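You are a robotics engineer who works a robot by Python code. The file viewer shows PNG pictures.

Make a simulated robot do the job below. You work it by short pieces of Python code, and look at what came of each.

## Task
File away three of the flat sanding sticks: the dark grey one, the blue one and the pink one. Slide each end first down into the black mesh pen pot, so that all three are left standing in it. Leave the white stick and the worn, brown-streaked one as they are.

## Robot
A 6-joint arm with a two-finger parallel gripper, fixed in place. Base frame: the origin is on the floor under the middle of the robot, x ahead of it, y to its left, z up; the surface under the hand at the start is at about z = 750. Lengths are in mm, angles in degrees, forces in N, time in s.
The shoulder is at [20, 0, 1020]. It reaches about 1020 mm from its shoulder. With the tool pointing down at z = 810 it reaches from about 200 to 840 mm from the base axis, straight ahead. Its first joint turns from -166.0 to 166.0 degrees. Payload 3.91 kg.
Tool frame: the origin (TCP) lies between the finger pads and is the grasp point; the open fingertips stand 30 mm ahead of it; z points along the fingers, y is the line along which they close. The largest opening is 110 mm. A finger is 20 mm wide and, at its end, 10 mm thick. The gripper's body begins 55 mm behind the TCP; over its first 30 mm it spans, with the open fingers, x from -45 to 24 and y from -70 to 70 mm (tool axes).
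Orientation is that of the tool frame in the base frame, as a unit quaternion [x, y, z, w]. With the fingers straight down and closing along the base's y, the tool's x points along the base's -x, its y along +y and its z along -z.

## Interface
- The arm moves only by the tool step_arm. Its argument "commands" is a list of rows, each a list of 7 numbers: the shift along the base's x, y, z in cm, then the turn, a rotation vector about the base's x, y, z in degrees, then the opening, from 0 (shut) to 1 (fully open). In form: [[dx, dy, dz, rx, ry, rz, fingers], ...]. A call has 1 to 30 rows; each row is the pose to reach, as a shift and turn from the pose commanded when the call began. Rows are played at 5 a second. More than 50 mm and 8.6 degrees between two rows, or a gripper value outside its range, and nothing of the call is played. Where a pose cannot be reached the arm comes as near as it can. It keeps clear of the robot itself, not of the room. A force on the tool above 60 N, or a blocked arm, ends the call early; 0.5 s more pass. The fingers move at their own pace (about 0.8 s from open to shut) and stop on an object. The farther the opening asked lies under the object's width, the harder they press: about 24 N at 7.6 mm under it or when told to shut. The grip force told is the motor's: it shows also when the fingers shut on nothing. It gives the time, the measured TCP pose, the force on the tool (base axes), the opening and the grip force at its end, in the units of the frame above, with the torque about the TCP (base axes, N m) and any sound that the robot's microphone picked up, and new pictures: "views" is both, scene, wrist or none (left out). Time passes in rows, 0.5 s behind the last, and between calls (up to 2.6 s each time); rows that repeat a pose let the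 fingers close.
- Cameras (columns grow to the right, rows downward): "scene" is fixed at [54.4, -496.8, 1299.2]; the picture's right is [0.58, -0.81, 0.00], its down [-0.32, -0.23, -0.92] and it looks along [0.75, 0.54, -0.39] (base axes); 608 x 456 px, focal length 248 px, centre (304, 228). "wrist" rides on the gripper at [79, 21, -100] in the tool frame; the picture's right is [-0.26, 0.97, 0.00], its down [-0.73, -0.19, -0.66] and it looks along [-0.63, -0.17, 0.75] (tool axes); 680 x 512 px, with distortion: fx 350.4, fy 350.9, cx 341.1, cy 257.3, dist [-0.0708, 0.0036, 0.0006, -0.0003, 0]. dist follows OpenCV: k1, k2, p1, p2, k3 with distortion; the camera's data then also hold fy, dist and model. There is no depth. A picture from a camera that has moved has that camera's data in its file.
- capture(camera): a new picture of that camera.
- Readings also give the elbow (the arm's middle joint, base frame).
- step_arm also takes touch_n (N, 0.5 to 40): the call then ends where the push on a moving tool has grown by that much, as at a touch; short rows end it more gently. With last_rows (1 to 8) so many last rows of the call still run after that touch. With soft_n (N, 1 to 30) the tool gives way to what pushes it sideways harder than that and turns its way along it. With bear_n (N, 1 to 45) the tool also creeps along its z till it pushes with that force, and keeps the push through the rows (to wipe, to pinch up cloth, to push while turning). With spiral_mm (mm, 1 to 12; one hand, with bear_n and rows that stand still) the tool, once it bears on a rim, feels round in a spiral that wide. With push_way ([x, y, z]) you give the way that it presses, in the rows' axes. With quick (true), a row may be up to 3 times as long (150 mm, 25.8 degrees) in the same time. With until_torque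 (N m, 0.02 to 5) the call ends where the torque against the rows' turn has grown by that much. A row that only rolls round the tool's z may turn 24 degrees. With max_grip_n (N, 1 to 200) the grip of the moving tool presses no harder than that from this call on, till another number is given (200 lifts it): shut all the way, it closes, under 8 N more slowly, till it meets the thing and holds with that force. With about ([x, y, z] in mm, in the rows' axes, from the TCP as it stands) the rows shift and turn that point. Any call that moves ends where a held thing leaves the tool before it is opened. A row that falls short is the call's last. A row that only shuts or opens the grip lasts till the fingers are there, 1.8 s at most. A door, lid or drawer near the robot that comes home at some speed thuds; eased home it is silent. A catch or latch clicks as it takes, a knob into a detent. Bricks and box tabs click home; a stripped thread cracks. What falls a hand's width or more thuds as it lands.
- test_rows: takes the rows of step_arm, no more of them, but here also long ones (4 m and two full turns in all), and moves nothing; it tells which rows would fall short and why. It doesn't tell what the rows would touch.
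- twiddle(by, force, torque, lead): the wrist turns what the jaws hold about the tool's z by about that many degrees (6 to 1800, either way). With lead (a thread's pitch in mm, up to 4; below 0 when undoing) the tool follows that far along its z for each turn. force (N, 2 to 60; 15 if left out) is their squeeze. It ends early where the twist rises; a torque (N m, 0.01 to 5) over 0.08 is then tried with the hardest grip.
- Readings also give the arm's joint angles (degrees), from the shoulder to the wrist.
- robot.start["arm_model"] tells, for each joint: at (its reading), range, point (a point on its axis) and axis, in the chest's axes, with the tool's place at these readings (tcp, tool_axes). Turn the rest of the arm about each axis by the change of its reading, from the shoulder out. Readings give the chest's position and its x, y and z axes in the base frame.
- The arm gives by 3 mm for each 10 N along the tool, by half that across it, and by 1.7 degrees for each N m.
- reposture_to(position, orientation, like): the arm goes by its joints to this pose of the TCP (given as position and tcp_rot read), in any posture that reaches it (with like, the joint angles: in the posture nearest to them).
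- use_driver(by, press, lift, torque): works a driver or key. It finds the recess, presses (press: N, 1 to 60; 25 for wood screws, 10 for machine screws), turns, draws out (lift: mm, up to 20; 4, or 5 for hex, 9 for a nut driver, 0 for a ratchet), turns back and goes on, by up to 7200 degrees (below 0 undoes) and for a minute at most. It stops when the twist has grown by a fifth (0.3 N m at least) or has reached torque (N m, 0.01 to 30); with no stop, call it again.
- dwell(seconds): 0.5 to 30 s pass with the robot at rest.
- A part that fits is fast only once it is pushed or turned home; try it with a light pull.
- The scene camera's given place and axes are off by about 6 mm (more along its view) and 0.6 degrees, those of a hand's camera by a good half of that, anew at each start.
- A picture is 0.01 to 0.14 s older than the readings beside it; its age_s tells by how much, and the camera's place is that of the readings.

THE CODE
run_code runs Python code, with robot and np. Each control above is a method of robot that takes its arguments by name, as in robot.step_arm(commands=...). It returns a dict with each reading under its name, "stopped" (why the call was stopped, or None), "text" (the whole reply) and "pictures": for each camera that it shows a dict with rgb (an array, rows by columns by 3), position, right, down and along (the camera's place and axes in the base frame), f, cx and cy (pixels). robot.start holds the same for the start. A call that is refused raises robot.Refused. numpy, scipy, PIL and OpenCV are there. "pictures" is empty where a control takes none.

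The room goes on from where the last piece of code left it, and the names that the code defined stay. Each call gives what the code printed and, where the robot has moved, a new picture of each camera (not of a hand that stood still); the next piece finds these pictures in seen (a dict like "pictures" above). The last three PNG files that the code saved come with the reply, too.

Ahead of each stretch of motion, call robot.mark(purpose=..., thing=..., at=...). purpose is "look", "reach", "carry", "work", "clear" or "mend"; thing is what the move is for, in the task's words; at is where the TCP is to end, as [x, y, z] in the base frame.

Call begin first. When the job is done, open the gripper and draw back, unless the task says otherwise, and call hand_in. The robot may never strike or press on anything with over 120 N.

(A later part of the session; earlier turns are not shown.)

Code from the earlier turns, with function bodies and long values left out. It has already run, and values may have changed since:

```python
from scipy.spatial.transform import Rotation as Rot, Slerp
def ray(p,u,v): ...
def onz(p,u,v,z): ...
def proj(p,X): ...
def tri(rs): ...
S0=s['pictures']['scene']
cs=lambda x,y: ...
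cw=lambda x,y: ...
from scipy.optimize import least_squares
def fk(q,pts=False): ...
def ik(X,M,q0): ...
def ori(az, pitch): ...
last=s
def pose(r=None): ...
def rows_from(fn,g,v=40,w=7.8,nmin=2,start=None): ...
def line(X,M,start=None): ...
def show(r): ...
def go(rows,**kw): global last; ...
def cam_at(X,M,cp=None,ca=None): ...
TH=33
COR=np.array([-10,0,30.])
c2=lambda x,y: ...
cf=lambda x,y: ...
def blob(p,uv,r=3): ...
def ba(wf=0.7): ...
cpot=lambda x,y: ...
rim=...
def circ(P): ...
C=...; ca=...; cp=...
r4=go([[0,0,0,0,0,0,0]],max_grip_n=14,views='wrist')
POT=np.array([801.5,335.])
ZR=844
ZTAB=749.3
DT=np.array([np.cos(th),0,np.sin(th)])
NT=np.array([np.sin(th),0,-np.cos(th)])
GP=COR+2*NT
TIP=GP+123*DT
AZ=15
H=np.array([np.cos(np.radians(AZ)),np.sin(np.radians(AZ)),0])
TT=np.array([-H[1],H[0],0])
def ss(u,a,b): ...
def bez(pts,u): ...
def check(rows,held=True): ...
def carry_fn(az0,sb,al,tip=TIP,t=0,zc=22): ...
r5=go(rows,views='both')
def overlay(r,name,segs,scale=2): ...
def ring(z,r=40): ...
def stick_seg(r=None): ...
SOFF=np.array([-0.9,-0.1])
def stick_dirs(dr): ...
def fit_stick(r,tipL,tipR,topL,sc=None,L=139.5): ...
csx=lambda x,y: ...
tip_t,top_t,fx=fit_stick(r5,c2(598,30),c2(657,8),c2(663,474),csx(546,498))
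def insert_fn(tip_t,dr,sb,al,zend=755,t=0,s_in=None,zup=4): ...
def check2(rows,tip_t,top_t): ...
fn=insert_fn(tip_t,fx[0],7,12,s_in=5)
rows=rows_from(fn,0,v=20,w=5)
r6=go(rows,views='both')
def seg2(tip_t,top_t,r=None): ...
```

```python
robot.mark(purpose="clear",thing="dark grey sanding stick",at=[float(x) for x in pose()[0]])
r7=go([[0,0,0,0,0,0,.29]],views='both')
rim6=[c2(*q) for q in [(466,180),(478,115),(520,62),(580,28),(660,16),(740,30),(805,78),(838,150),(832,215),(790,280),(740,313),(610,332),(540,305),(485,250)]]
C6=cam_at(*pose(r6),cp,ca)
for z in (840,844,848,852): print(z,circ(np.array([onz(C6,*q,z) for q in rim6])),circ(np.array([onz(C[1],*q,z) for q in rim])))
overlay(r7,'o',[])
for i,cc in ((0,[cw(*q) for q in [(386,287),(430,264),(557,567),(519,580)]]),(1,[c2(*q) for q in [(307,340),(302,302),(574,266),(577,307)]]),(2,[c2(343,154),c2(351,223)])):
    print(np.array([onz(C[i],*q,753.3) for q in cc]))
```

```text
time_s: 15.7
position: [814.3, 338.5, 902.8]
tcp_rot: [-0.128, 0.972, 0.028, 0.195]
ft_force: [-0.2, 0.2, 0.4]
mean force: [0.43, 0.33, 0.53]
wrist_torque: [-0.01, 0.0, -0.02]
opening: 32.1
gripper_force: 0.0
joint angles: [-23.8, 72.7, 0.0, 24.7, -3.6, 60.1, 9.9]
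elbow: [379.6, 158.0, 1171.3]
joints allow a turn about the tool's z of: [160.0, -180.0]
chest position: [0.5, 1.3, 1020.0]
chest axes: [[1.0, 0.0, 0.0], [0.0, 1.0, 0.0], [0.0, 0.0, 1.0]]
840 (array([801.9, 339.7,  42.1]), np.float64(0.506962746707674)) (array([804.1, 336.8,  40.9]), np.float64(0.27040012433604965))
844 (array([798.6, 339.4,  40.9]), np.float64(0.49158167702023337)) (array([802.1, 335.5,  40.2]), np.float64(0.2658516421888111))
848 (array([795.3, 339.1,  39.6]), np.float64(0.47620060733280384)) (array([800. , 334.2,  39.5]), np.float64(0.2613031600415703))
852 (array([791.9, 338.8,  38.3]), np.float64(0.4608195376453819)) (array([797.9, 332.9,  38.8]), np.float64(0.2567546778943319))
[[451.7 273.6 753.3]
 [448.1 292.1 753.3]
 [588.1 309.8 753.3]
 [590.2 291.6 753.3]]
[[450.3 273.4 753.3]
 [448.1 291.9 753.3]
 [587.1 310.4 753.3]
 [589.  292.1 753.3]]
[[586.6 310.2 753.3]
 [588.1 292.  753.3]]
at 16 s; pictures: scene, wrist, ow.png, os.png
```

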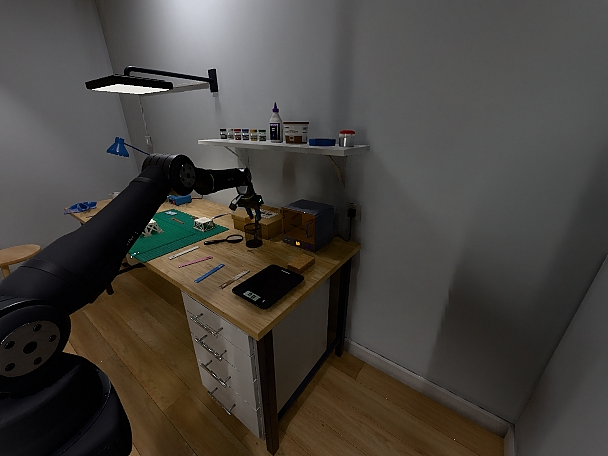

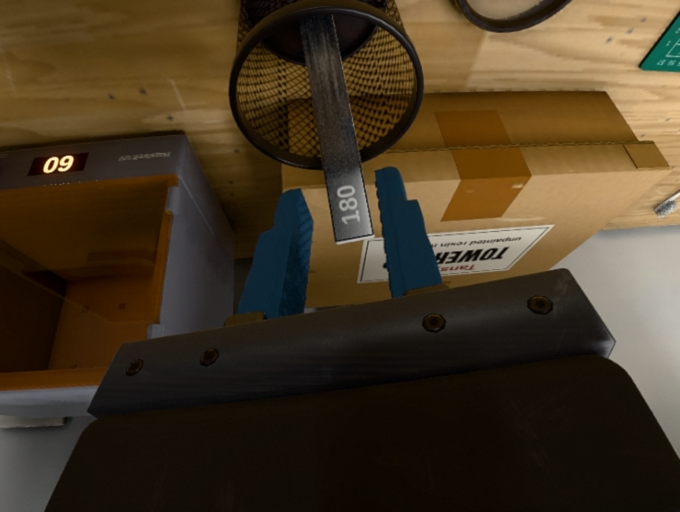

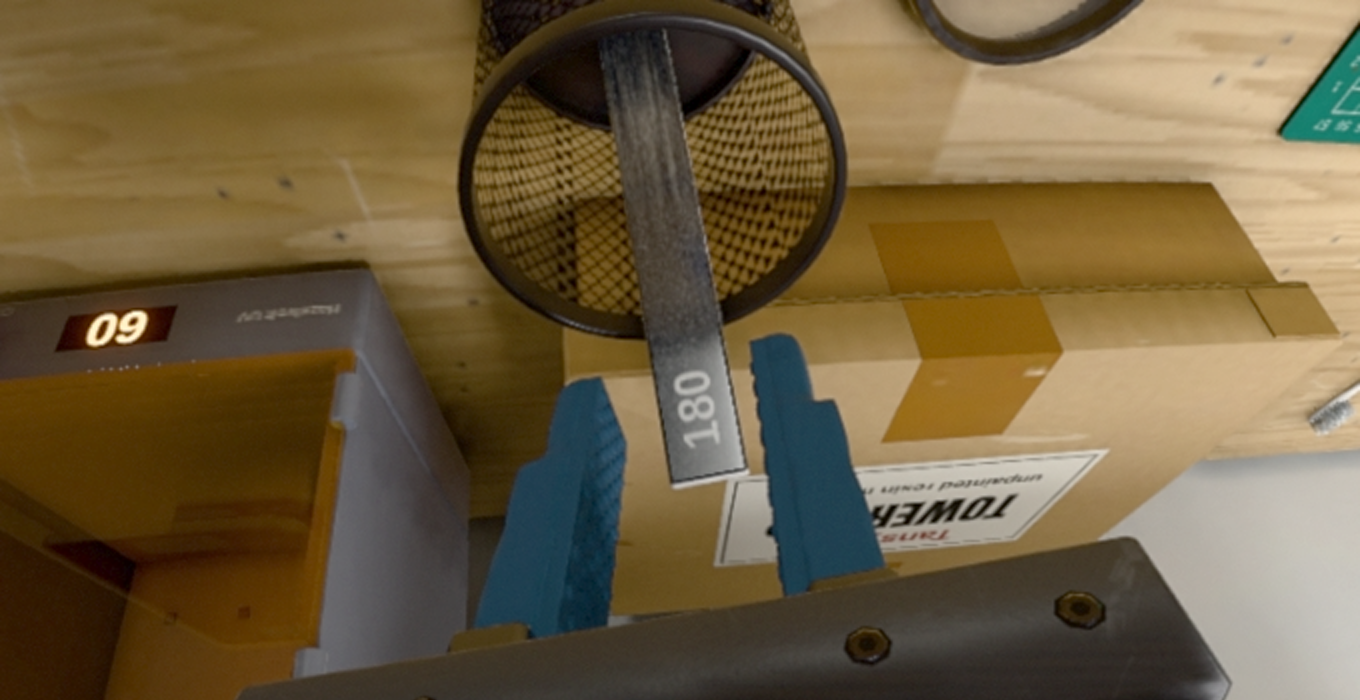

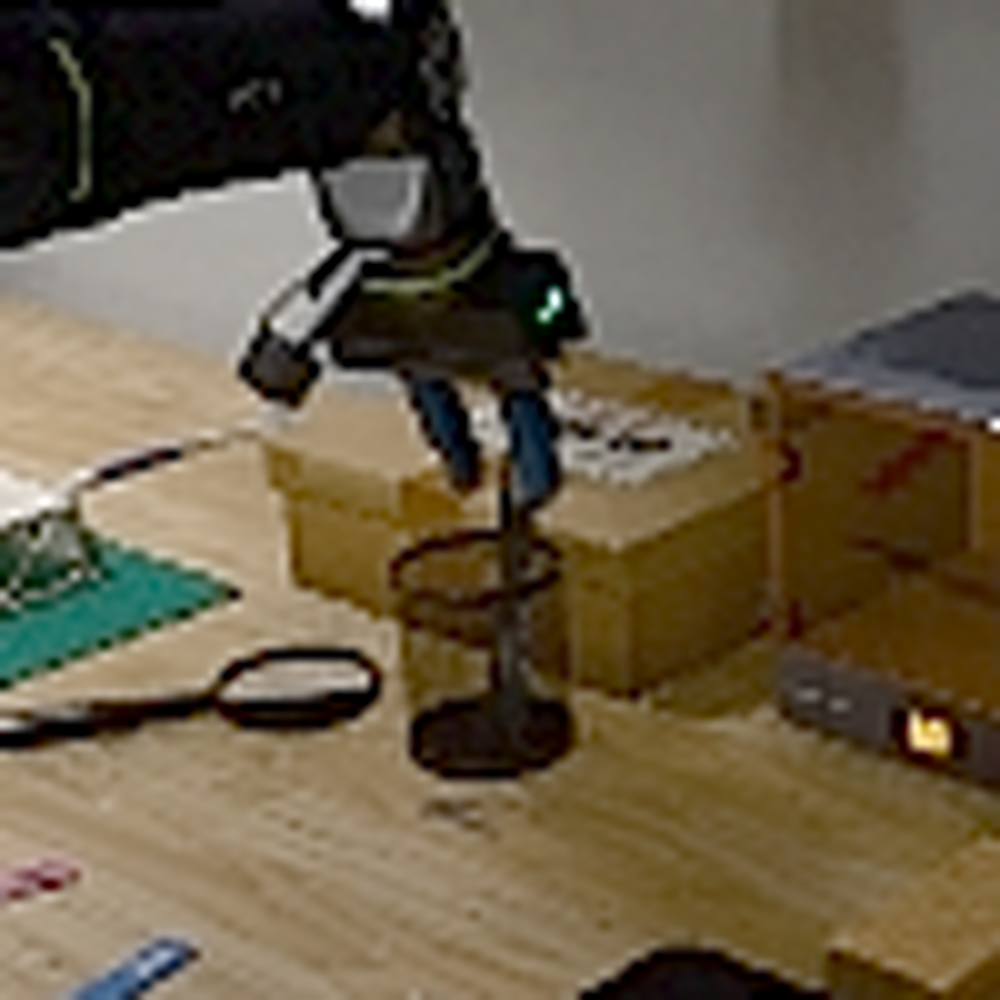

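```python
POT=np.array([799.5,338.5])
def set_th(t,back):
    global TH,DT,NT,GP,TIP,TOP
    TH=t;DT,NT=stick_dirs(0);GP=COR+2*NT;TIP=GP+(139.5-back)*DT;TOP=GP-back*DT
set_th(24,22)
def reach_fn(end,az,back,h):
    P,R=pose();M=ori(az,-TH);d=M@DT
    G1=np.r_[end,ZTAB+h]+d*back;G0=P+R@COR;sl=Slerp([0,1],Rot.from_matrix([R,M]))
    def fn(u):
        Mm=sl(ss(u,.0,1)).as_matrix();G=bez([G0,G0-H*110+[0,0,35],G1+[30,0,95],G1],u);return G-Mm@COR,Mm
    return fn,G1-[0,0,h]-M@COR,M
fn,Xb,Mb=reach_fn([588.3,301],7.5,22,13);rows=rows_from(fn,.3,v=35,w=7.5)
P,R=pose()
for r in rows:
    X=P+np.array(r[:3])*10;M=Rot.from_rotvec(np.radians(r[3:6])).as_matrix()@R;print(X+M@COR,X+M@[10,0,30],X+M@[-45,0,-55])
print(robot.test_rows(commands=rows)['text'])
ok=all(((lambda q:q[2]>ZR+15 or np.linalg.norm(q[:2]-POT)>70)(P+np.array(r[:3])*10+Rot.from_rotvec(np.radians(r[3:6])).as_matrix()@R@np.array(v))) for r in rows for v in (COR,[10,0,30],[-45,0,-55]))
assert ok
robot.mark(purpose="reach",thing="blue sanding stick",at=[float(x) for x in Xb])
r8=go(rows,views='both');overlay(r8,'o',[])
```

```text
[826.1 341.8 881.5] [808.3 337.1 873.8] [825.9 341.3 973.4]
[800.8 335.6 887. ] [782.8 330.8 879.7] [802.6 335.5 978.9]
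[765.6 327.7 889.4] [747.  323.  883.4] [773.4 328.8 981. ]
[728.9 320.3 886.2] [709.8 315.9 882.2] [746.1 323.1 976.4]
[693.1 313.9 877.4] [673.6 309.7 876. ] [721.4 318.5 964.8]
[661.2 308.7 864.4] [641.5 305.  865.5] [700.3 314.9 947.4]
[631.2 304.4 846.6] [611.8 301.1 850.2] [680.6 311.8 923.8]
[602.9 300.9 822.3] [584.1 298.1 828.3] [661.2 309.2 892.9]
[580.9 298.8 793.8] [562.5 296.3 801.4] [644.9 307.4 859.2]
[569.3 298.2 770.3] [551.2 295.8 778.4] [635.2 306.9 833.9]
[566.5 298.1 762.3] [548.4 295.7 770.4] [632.5 306.8 825.7]
every row is in reach
time_s: 18.4
position: [570.6, 297.0, 795.6]
tcp_rot: [-0.062, 0.977, -0.015, -0.205]
ft_force: [-0.2, -0.4, 0.7]
wrist_torque: [-0.01, 0.0, -0.06]
opening: 32.1
gripper_force: 0.1
joint angles: [-26.0, 66.8, 0.0, 53.9, 7.3, 82.1, 16.2]
elbow: [356.2, 161.5, 1214.8]
joints allow a turn about the tool's z of: [150.0, -180.0]
chest position: [0.5, 1.3, 1020.0]
chest axes: [[1.0, 0.0, 0.0], [0.0, 1.0, 0.0], [0.0, 0.0, 1.0]]
at 18 s; pictures: scene, wrist, ow.png, os.png
```

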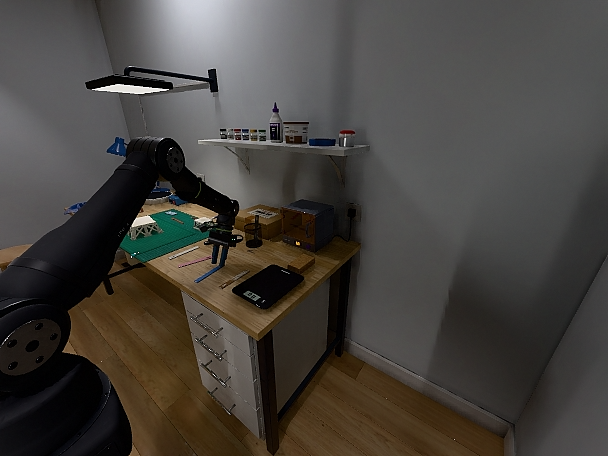

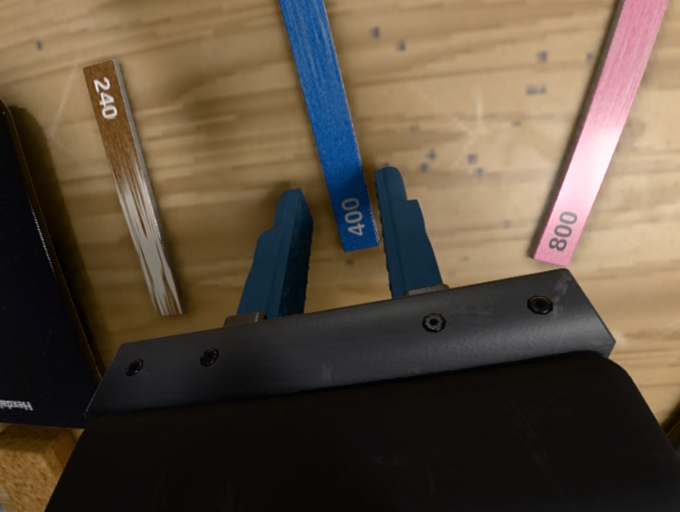

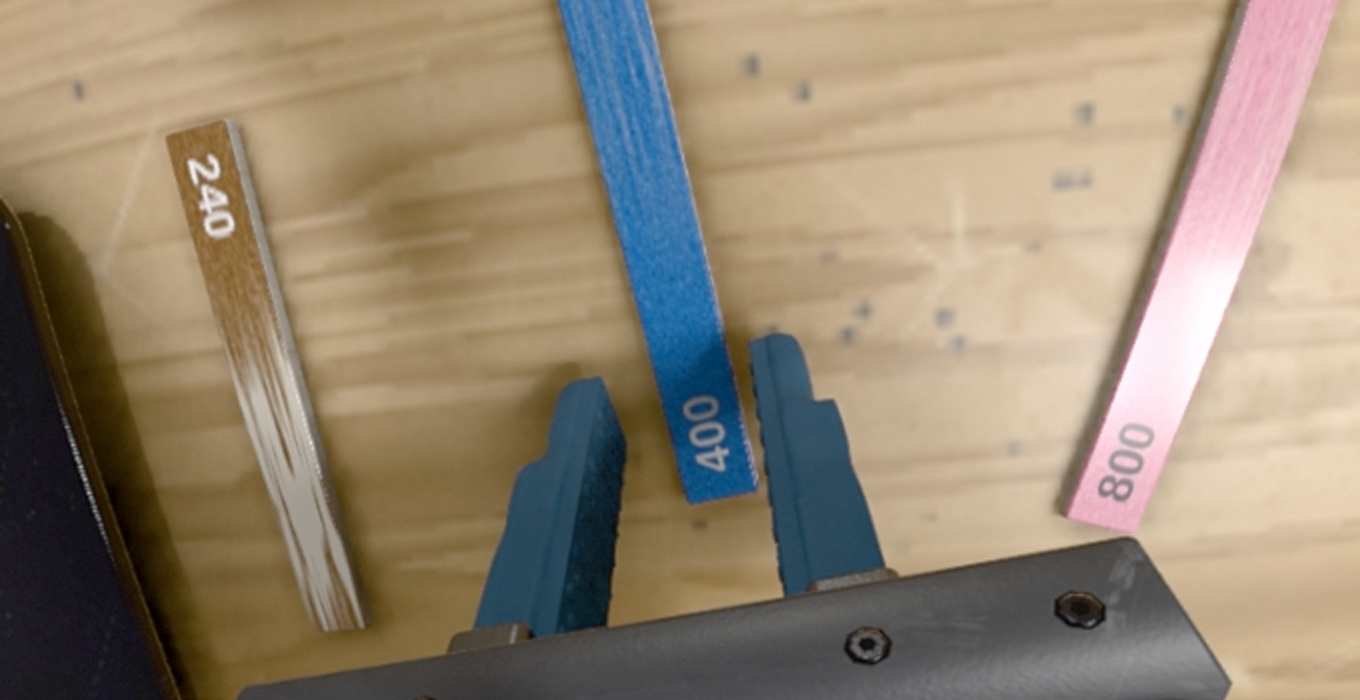

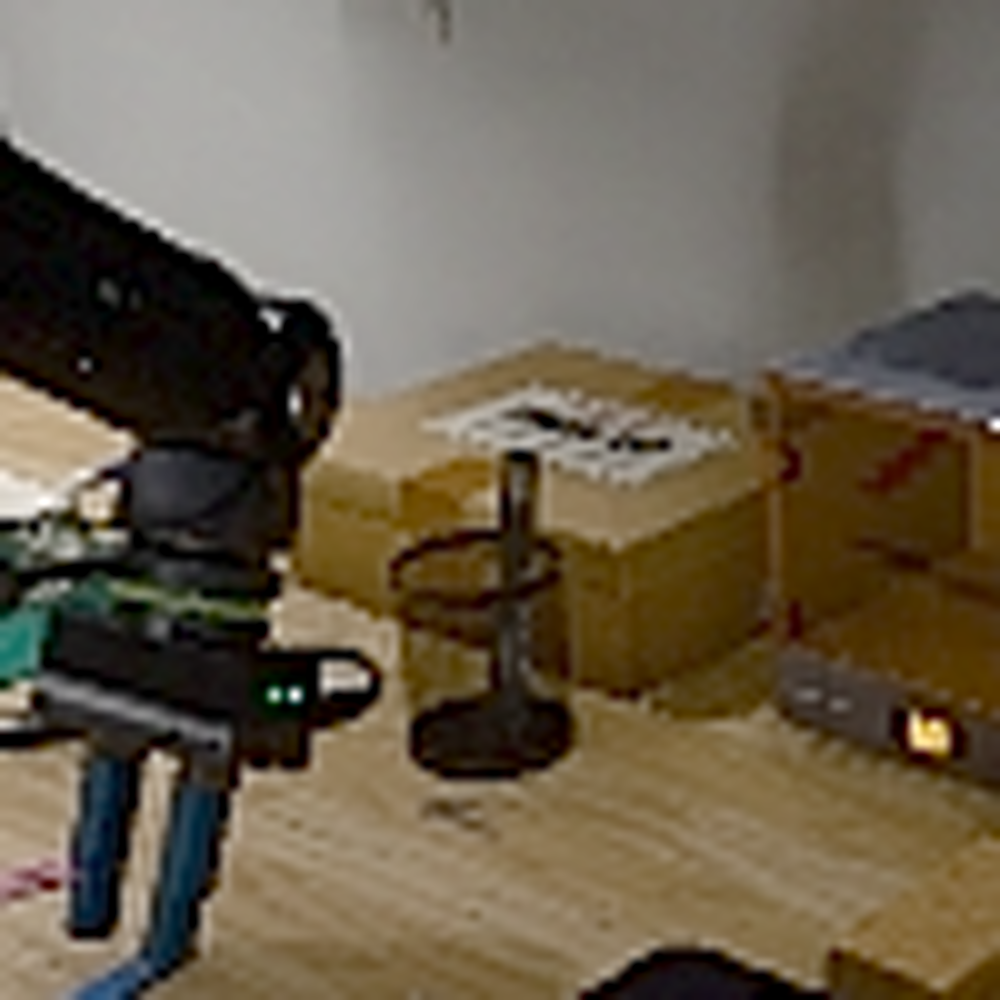

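```python
def measure(r,px):
    c=cam_at(*pose(r),cp,ca);g=np.array([onz(c,*c2(*q),ZTAB+4.5) for q in px]);e=g[:2].mean(0);d=g[2:].mean(0)-e;d/=np.linalg.norm(d)
    az=np.degrees(np.arctan2(-d[1],-d[0]));print(e,az,np.linalg.norm(g[0]-g[1]));return e,az
eb,azb=measure(r8,[(689,503),(757,490),(557,0),(645,0)])
ep,azp=measure(r8,[(1068,516),(1136,531),(1247,0),(1337,0)])
print('ref: held grey');e4,a4=measure(r4,[(671,500),(740,486),(557,0),(640,0)]);P,R=pose(r4);print(R.T@(e4-P),np.degrees(np.arctan2(R[1,1],R[0,1]))-90)
def descend(e,az,back):
    M=ori(az,-TH);X=e+M@DT*back-M@COR-M[:,1]*1.0
    P,R=pose();rv=np.degrees(Rot.from_matrix(M@R.T).as_rotvec());h=(P+R@COR)[2]-ZTAB
    print('shift',(X-P)[:2],rv,h);assert np.linalg.norm((X-P)[:2])<7
    zs=[(h-2)*f for f in (.25,.6,.85,1)]+list(np.arange(h-1,h+5,1.));rows=[]
    for z in zs:
        f=min(1,z/((h-2)*.6));rows.append([float(x) for x in (*((X-P)[:2]*f/10),-z/10,*(rv*f),.3)])
    r=go(rows,touch_n=2.5);P,R=pose();print(P+R@COR,R[:,1].round(4).tolist());return r
r9=descend(eb,azb,22)
```

```text
[588.3 301.8 753.8] 7.497278354435799 18.30742697459752
[603.4 398.8 753.8] -17.63535269945576 18.499154412675328
ref: held grey
[686.5 224.7 753.8] -77.85248028668862 16.88558576594087
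[-20.4   0.8  18. ] -77.46701804996755
shift [-1.   1.3] [0.2 0.3 0.2] 14.81162725621948
time_s: 20.2
position: [569.8, 298.7, 782.0]
tcp_rot: [-0.066, 0.975, -0.014, -0.212]
ft_force: [-0.1, -0.1, 0.5]
wrist_torque: [-0.03, 0.02, 0.0]
opening: 32.1
gripper_force: 0.1
joint angles: [-26.1, 68.4, 0.0, 53.0, 7.5, 82.0, 15.7]
elbow: [362.4, 167.0, 1201.9]
joints allow a turn about the tool's z of: [150.0, -180.0]
chest position: [0.5, 1.3, 1020.0]
chest axes: [[1.0, 0.0, 0.0], [0.0, 1.0, 0.0], [0.0, 0.0, 1.0]]
stopped in row 7: the force on the tool changed by as much as was asked; the commanded pose now lies on the row's line, as far along as the tool got
[566.5 298.3 750.6] [-0.1346, 0.9909, 0.0007]
at 20 s; pictures: scene, wrist
```

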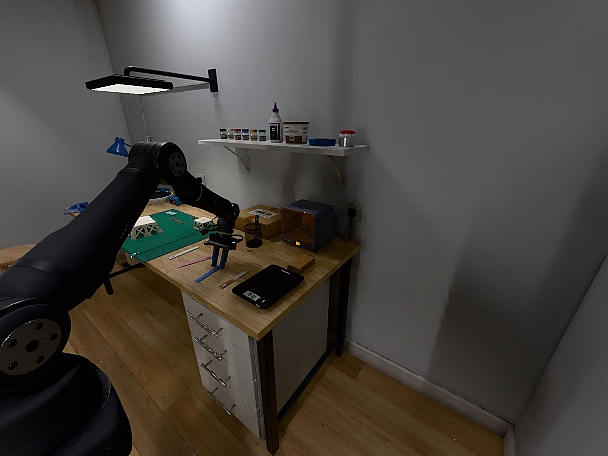

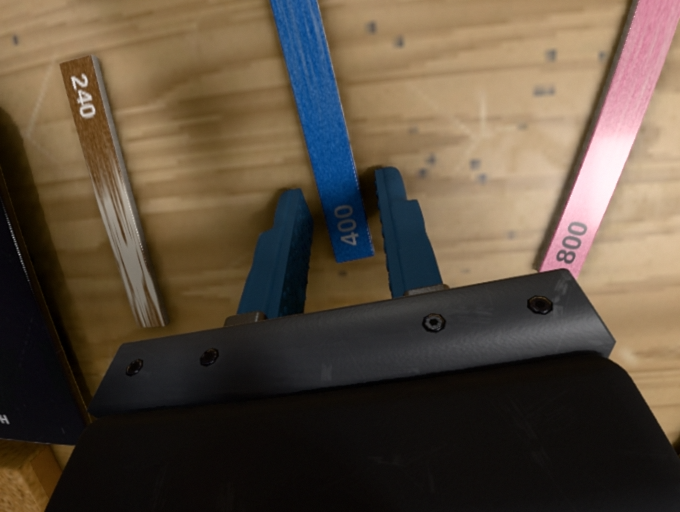

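```python
r10=go([[0,0,-.05,0,0,0,.3],[0,0,-.05,0,0,0,0]],max_grip_n=24,views='wrist')
P,R=pose();print(P+R@COR)
overlay(r10,'o',[seg2(TIP,TOP)])
fn=carry_fn(7.6,-12,18,tip=TIP,zc=24);rows=rows_from(fn,0,v=35,w=7.5);check(rows)
```

```text
time_s: 21.0
position: [569.8, 298.6, 782.0]
tcp_rot: [-0.067, 0.975, -0.014, -0.211]
ft_force: [-0.5, 0.3, 0.2]
wrist_torque: [0.01, 0.01, 0.0]
opening: 18.0
gripper_force: 24.0
joint angles: [-26.1, 68.4, 0.0, 53.0, 7.5, 82.0, 15.7]
elbow: [362.4, 167.0, 1201.9]
joints allow a turn about the tool's z of: [150.0, -180.0]
chest position: [0.5, 1.3, 1020.0]
chest axes: [[1.0, 0.0, 0.0], [0.0, 1.0, 0.0], [0.0, 0.0, 1.0]]
[566.5 298.2 750.5]
[569.9 298.6 790.9] tip [444.8 281.4 762.4] pot 178 cam 233 [-26.   67.5   0.   53.3   7.5  82.5  15.6]
[571.7 298.9 817.3] tip [446.6 281.7 788.7] pot 176 cam 241 [-25.9  65.4   0.   53.2   7.5  84.8  15.9]
[577.4 300.  851.8] tip [452.8 282.4 821.1] pot 170 cam 253 [-25.9  62.9   0.   52.4   7.1  87.2  16.1]
[586.7 301.8 885.4] tip [464.6 283.5 846.5] pot 159 cam 269 [-26.1  59.7   0.   52.6   5.9  86.5  16.2]
[600.2 304.3 916.6] tip [483.7 285.4 863.3] pot 149 cam 286 [-26.4  55.9   0.   53.8   3.8  82.5  16.2]
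[614.3 306.9 938.7] tip [505.9 287.8 870.5] pot 143 cam 295 [-26.7  52.8   0.   55.7   1.6  76.7  16.3]
[628.9 309.4 954.8] tip [530.3 290.8 872.9] pot 139 cam 299 [-27.   50.2   0.   57.8  -0.6  70.   16.5]
[644.3 312.  967. ] tip [557.3 294.5 872.8] pot 138 cam 297 [-27.2  48.2   0.   59.9  -2.9  62.7  16.9]
[661.1 314.8 976.5] tip [587.  298.9 871.5] pot 135 cam 289 [-27.3  46.8   0.   61.9  -5.3  55.   17.6]
[679.8 317.9 983.6] tip [619.8 304.2 869.7] pot 123 cam 277 [-27.3  46.1   0.   63.5  -8.1  46.9  18.8]
[701.5 321.4 988.7] tip [656.6 310.6 867.8] pot 99 cam 259 [-27.1  46.3   0.   64.4 -11.4  38.7  20.6]
[728.6 325.9 991.9] tip [699.4 318.5 866. ] pot 64 cam 234 [-26.7  47.7   0.   63.9 -15.6  30.7  23.2]
[762.7 331.7 992.9] tip [747.2 327.6 864.4] pot 23 cam 204 [-26.   50.7   0.   60.5 -19.4  24.8  25.6]
[788.4 336.3 992.2] tip [777.5 333.3 863.2] pot 19 cam 184 [-25.5  53.8   0.   55.8 -19.2  24.2  24.7]
[796.8 337.8 991.8] tip [786.3 335.  862.8] pot 19 cam 179 [-25.3  54.9   0.   53.8 -18.4  24.9  23.7]
every row is in reach
at 21 s; pictures: scene, wrist, ow.png
```

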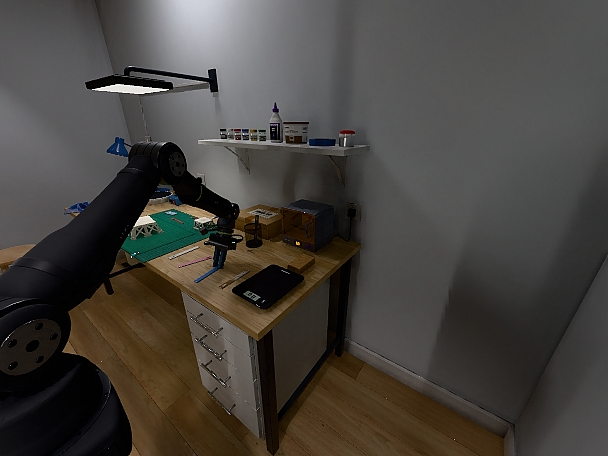

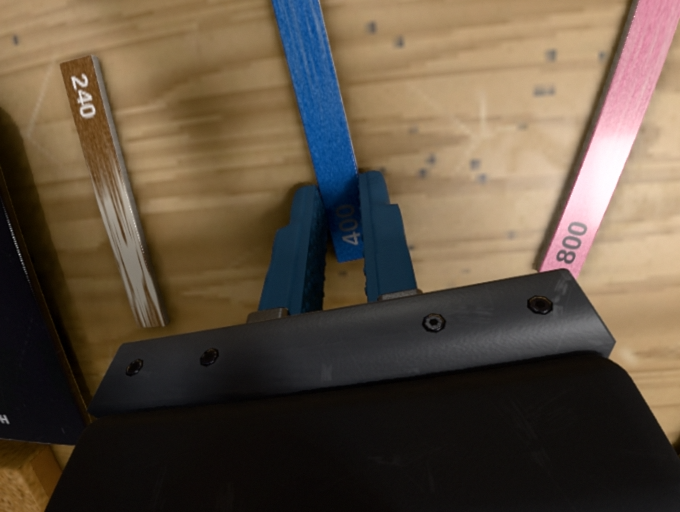

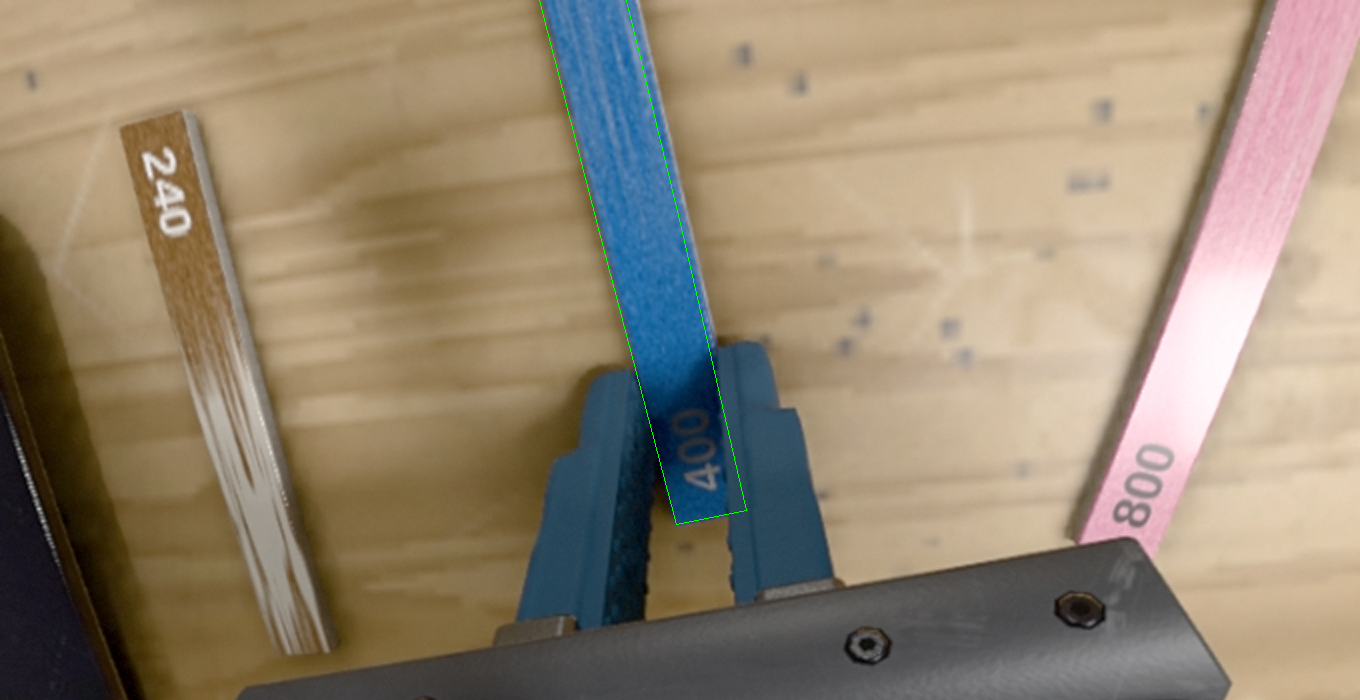

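```python
fn=carry_fn(7.6,-12,19,tip=TIP,zc=22);rows=rows_from(fn,0,v=35,w=7.5)
robot.mark(purpose="carry",thing="blue sanding stick",at=[float(x) for x in fn(1)[0]+H*4-[0,0,110]])
r11=go(rows,views='both');overlay(r11,'o',[seg2(TIP,TOP),ring(ZR)])
```

```text
time_s: 24.5
position: [797.4, 337.4, 989.2]
tcp_rot: [-0.12, 0.909, 0.053, 0.396]
ft_force: [-0.4, 0.2, -0.1]
wrist_torque: [0.01, 0.02, -0.01]
opening: 18.0
gripper_force: 24.0
joint angles: [-25.2, 55.6, 0.0, 52.6, -16.8, 26.2, 22.1]
elbow: [315.9, 137.9, 1279.8]
joints allow a turn about the tool's z of: [150.0, -190.0]
chest position: [0.6, 1.3, 1020.0]
chest axes: [[1.0, 0.0, -0.0001], [0.0, 1.0, 0.0], [0.0001, 0.0, 1.0]]
at 24 s; pictures: scene, wrist, ow.png, os.png
```

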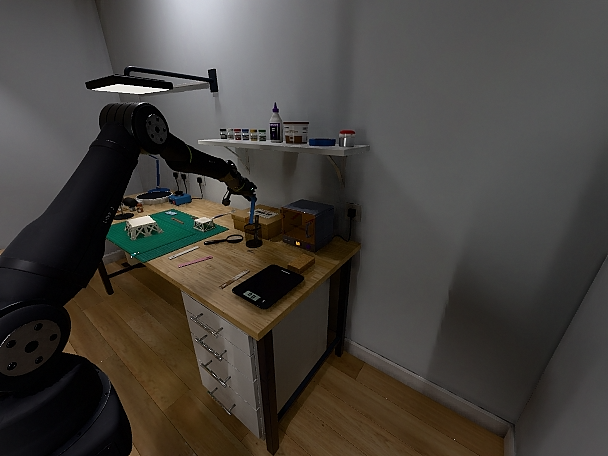

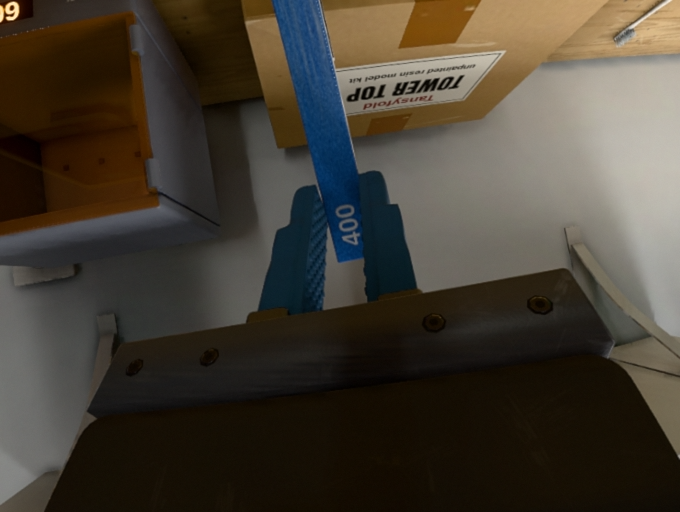

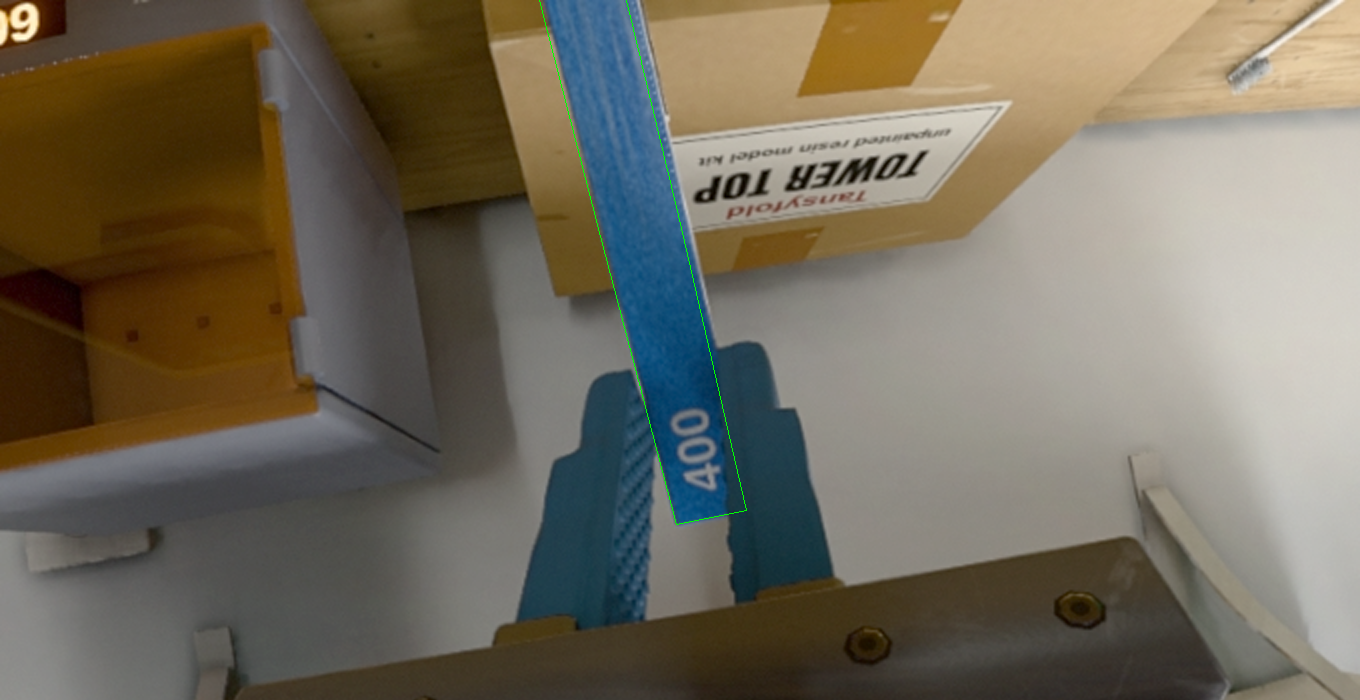

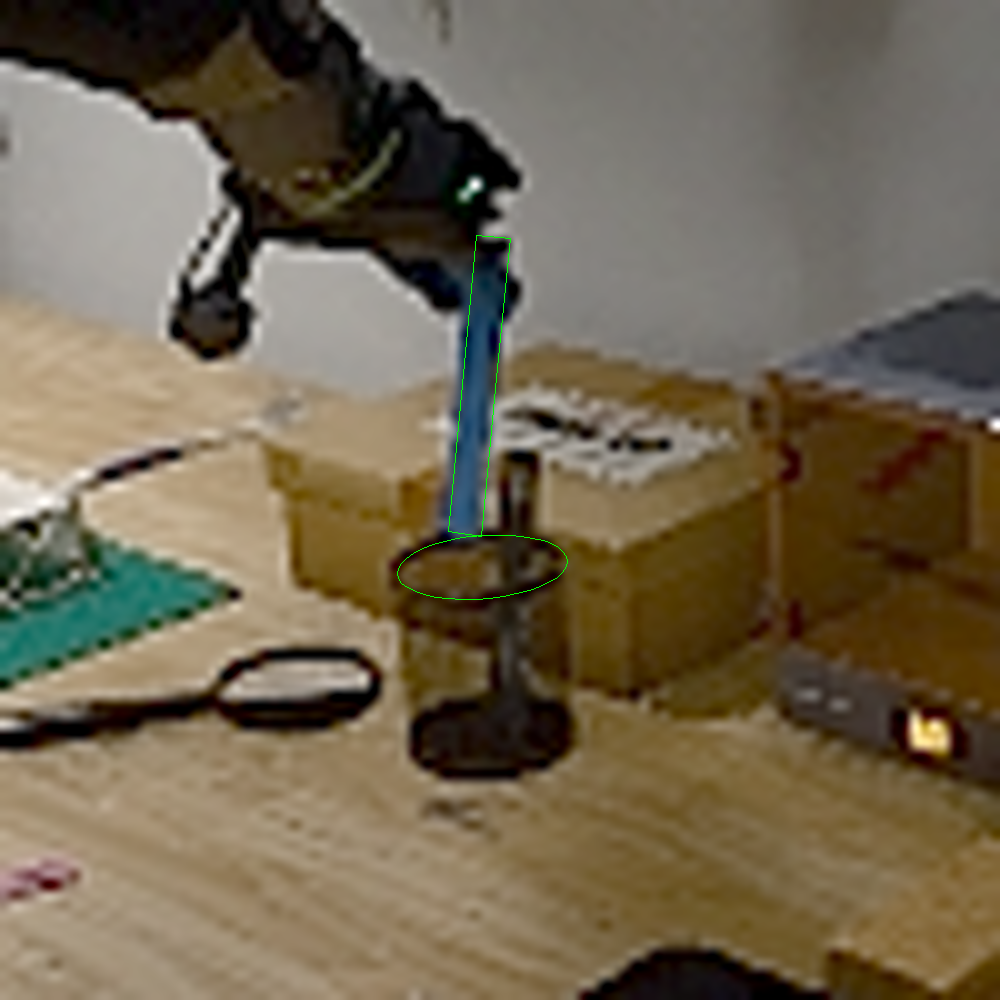

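```python
c=np.r_[POT,0];C7=cam_at(*pose(r7),cp,ca)
gt=np.array([onz(C7,*c2(*q),889) for q in [(671,485),(746,469)]]);print('grey top',(gt-c)@H,(gt-c)@TT)
sg=((gt-c)@H).min();tg=((gt-c)@TT).mean()
al=19;sb=min(-5,sg-7-139.5*np.sin(np.radians(al)));print(sb,tg)
fn=insert_fn(TIP,0,sb,al,zend=755,t=float(np.clip(tg-1,-4,4)),s_in=-10,zup=-25);rows=rows_from(fn,0,v=20,w=5);check2(rows,TIP,TOP)
robot.mark(purpose="carry",thing="blue sanding stick",at=[float(x) for x in fn(1)[0]])
r12=go(rows,views='both');overlay(r12,'o',[seg2(TIP,TOP),ring(ZR)]);P,R=pose();print(P+R@TIP)
```

```text
grey top [41.8 41.9] [-11.4   7.4]
-10.577219170590084 -1.9998159337473105
[798.2 337.1 984.6] tip s,t,z [-12.8  -0.9 861. ] at rim -12.8 top 32.4 [-25.1  55.7   0.   53.2 -17.1  25.5  22.5]
[800.4 336.3 970.8] tip s,t,z [-10.9  -2.3 847.2] at rim -10.9 top 34.4 [-25.   56.8   0.   53.2 -17.7  24.4  23. ]
[801.2 335.9 952.4] tip s,t,z [-10.3  -2.9 828.8] at rim -5.1 top 35.0 [-24.9  58.1   0.   53.6 -18.9  22.8  24.3]
[801.3 335.9 933.9] tip s,t,z [-10.3  -3.  810.3] at rim 1.3 top 35.1 [-24.9  59.3   0.   54.  -20.3  21.2  25.8]
[801.2 335.8 915.4] tip s,t,z [-10.4  -3.  791.8] at rim 7.6 top 35.0 [-24.9  60.7   0.   54.3 -21.9  19.7  27.6]
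[801.1 335.8 896.9] tip s,t,z [-10.5  -3.  773.3] at rim 13.9 top 34.9 [-24.9  62.1   0.   54.5 -23.8  18.2  29.5]
[801.1 335.8 883.1] tip s,t,z [-10.6  -3.  759.5] at rim 18.5 top 34.9 [-24.9  63.2   0.   54.6 -25.3  17.2  31.1]
[801.1 335.8 878.6] tip s,t,z [-10.6  -3.  755. ] at rim 20.1 top 34.8 [-24.9  63.6   0.   54.6 -25.8  16.9  31.7]
every row is in reach
time_s: 26.3
position: [802.5, 338.4, 880.1]
tcp_rot: [-0.12, 0.909, 0.052, 0.397]
ft_force: [1.0, -1.3, 1.6]
wrist_torque: [0.01, -0.02, 0.02]
opening: 18.0
gripper_force: 24.3
joint angles: [-25.1, 63.9, 0.0, 53.7, -25.3, 17.2, 31.1]
elbow: [350.2, 156.7, 1232.5]
joints allow a turn about the tool's z of: [140.0, -200.0]
chest position: [0.5, 1.3, 1020.0]
chest axes: [[1.0, 0.0, 0.0], [0.0, 1.0, 0.0], [0.0, 0.0, 1.0]]
[791.9 335.5 756.5]
at 26 s; pictures: scene, wrist, ow.png, os.png
```

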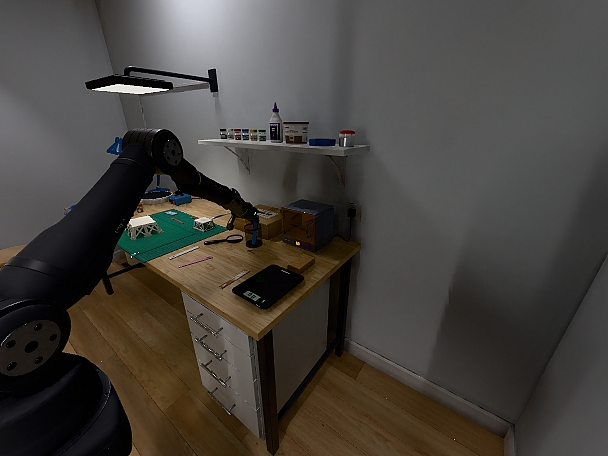

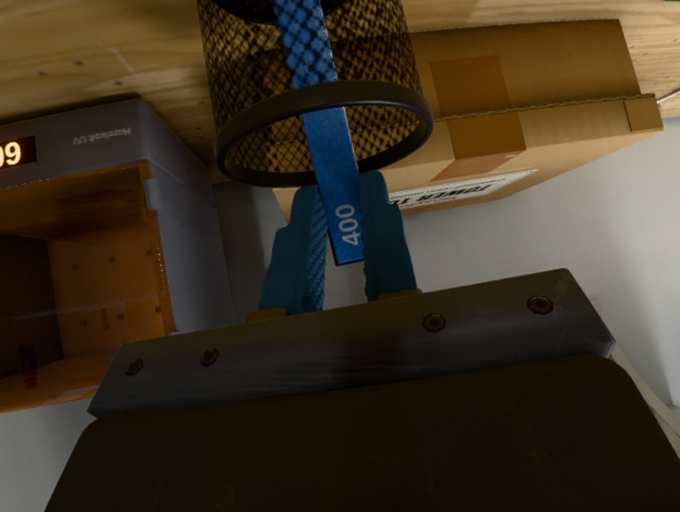

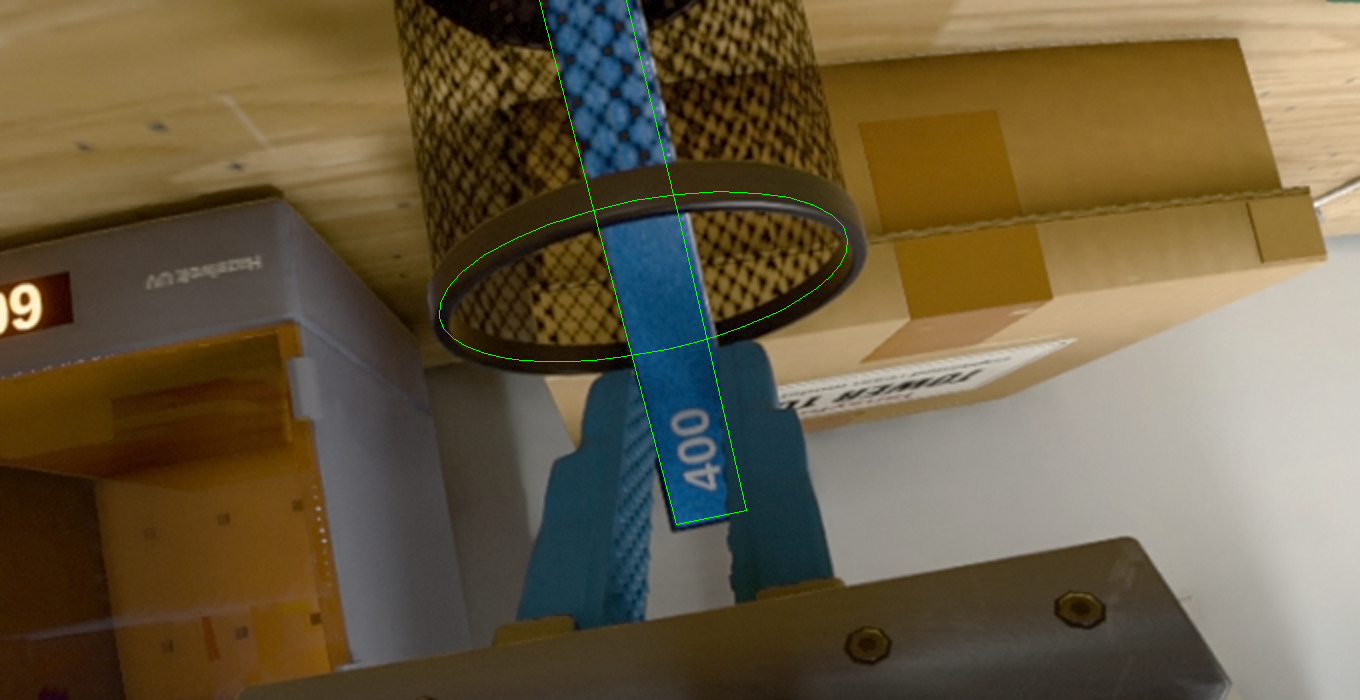

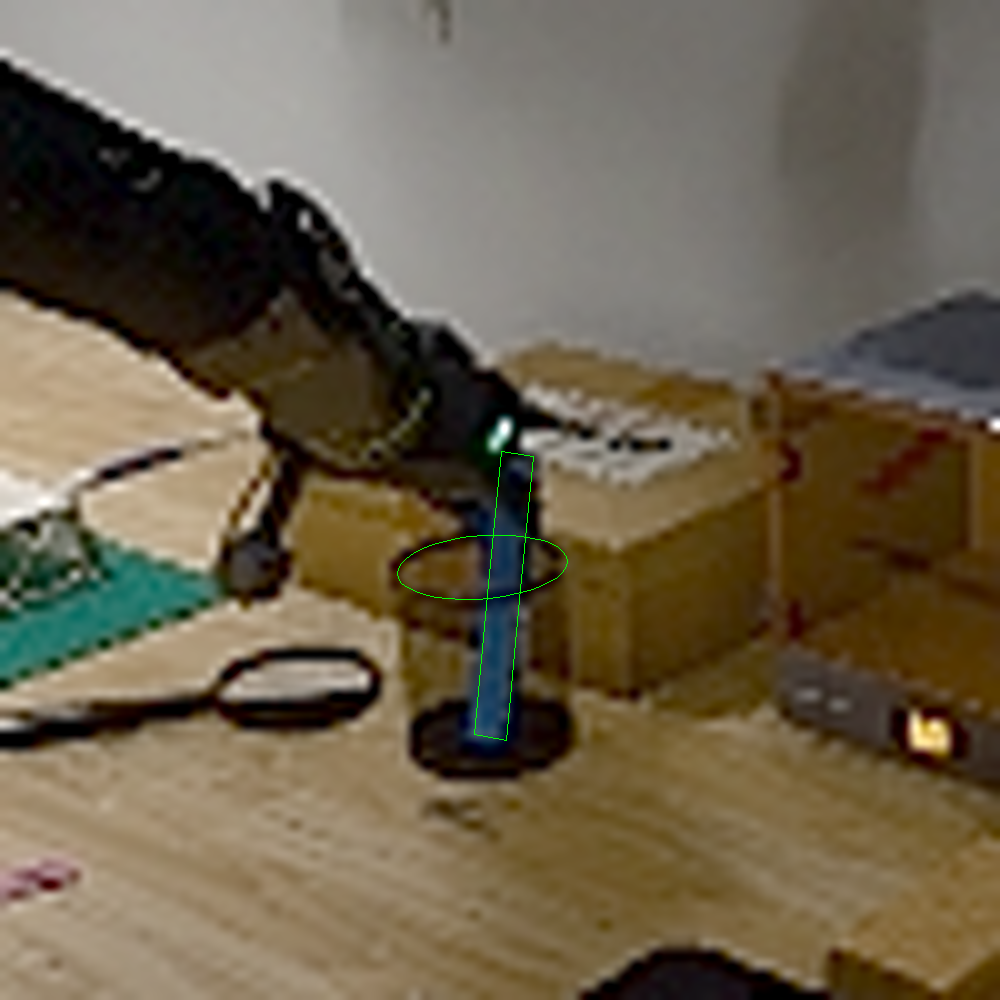

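```python
robot.mark(purpose="clear",thing="blue sanding stick",at=[float(x) for x in pose()[0]])
r13=go([[0,0,0,0,0,0,.29]],views='both');overlay(r13,'o',[])
rim12=[c2(*q) for q in [(437,320),(460,280),(520,245),(590,221),(700,204),(790,207),(845,222),(861,250),(835,292),(780,326),(600,369),(530,371),(465,355)]]
C12=cam_at(*pose(r12),cp,ca)
for z in (844,846,848,850): print(z,circ(np.array([onz(C12,*q,z) for q in rim12])),circ(np.array([onz(C6,*q,z) for q in rim6])))
fn,Xp,Mp=reach_fn(ep[:2],azp,22,12);rows=rows_from(fn,.3,v=35,w=7.5)
P,R=pose();print(P+R@[10,0,30])
for r in rows:
    X=P+np.array(r[:3])*10;M=Rot.from_rotvec(np.radians(r[3:6])).as_matrix()@R;print(X+M@COR,X+M@[10,0,30],X+M@[-45,0,-55])
print(robot.test_rows(commands=rows)['text'])
print('magnifier',onz(S0,*cs(452,440),758),onz(S0,*cs(665,408),760))
```

```text
time_s: 27.3
position: [802.6, 338.6, 879.0]
tcp_rot: [-0.121, 0.908, 0.053, 0.397]
ft_force: [-0.1, 0.3, -0.1]
mean force: [0.27, 0.01, 1.1]
wrist_torque: [0.01, -0.02, 0.0]
opening: 32.0
gripper_force: 0.0
joint angles: [-25.1, 64.0, 0.0, 53.8, -25.5, 17.0, 31.4]
elbow: [350.4, 155.8, 1233.1]
joints allow a turn about the tool's z of: [140.0, -200.0]
chest position: [0.5, 1.3, 1020.0]
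chest axes: [[1.0, 0.0, 0.0], [0.0, 1.0, 0.0], [0.0, 0.0, 1.0]]
844 (array([806.5, 340.1,  43.6]), np.float64(0.6623582145635044)) (array([798.6, 339.4,  40.9]), np.float64(0.49158167702023337))
846 (array([800.6, 339.5,  41.9]), np.float64(0.6353097701059309)) (array([796.9, 339.3,  40.2]), np.float64(0.48389114217653706))
848 (array([794.8, 338.9,  40.1]), np.float64(0.6082613256483551)) (array([795.3, 339.1,  39.6]), np.float64(0.47620060733280384))
850 (array([788.9, 338.3,  38.3]), np.float64(0.5812128811907858)) (array([793.6, 338.9,  39. ]), np.float64(0.4685100724891036))
[817.3 342.6 851.3]
[822.3 344.2 868.5] [809.1 340.7 853.8] [785.2 334.1 952. ]
[797.2 340.8 874.3] [783.5 337.5 860.2] [763.  331.1 959.1]
[763.5 341.7 877.8] [748.3 339.  865.1] [738.  333.1 965.6]
[737.5 346.  876.9] [720.7 344.1 866.2] [722.2 338.1 967.2]
[716.  351.6 873.9] [698.  350.5 865.2] [711.2 343.9 965.3]
[696.9 357.8 869.2] [678.  357.6 862.7] [702.6 349.9 960.6]
[679.3 364.6 863. ] [659.7 365.3 858.8] [695.4 355.9 953.1]
[662.6 371.7 855.2] [642.7 373.3 853.4] [688.9 361.8 942.8]
[646.5 379.  845.7] [626.7 381.6 846.2] [682.4 367.5 929.5]
[630.6 386.6 833.6] [611.1 390.1 836.5] [675.6 373.  912.6]
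[614.2 394.4 817.6] [595.4 398.8 822.7] [667.7 378.3 890.6]
[596.2 402.2 792.5] [578.3 407.4 799.8] [656.9 383.3 858.9]
[585.2 405.3 769.2] [567.7 410.8 777.3] [648.4 385.2 832.8]
[582.4 405.5 761.3] [565.  411.  769.4] [645.9 385.3 824.7]
every row is in reach
magnifier [655.2 537.2 758. ] [774.3 453.7 760. ]
at 27 s; pictures: scene, wrist, ow.png, os.png
```

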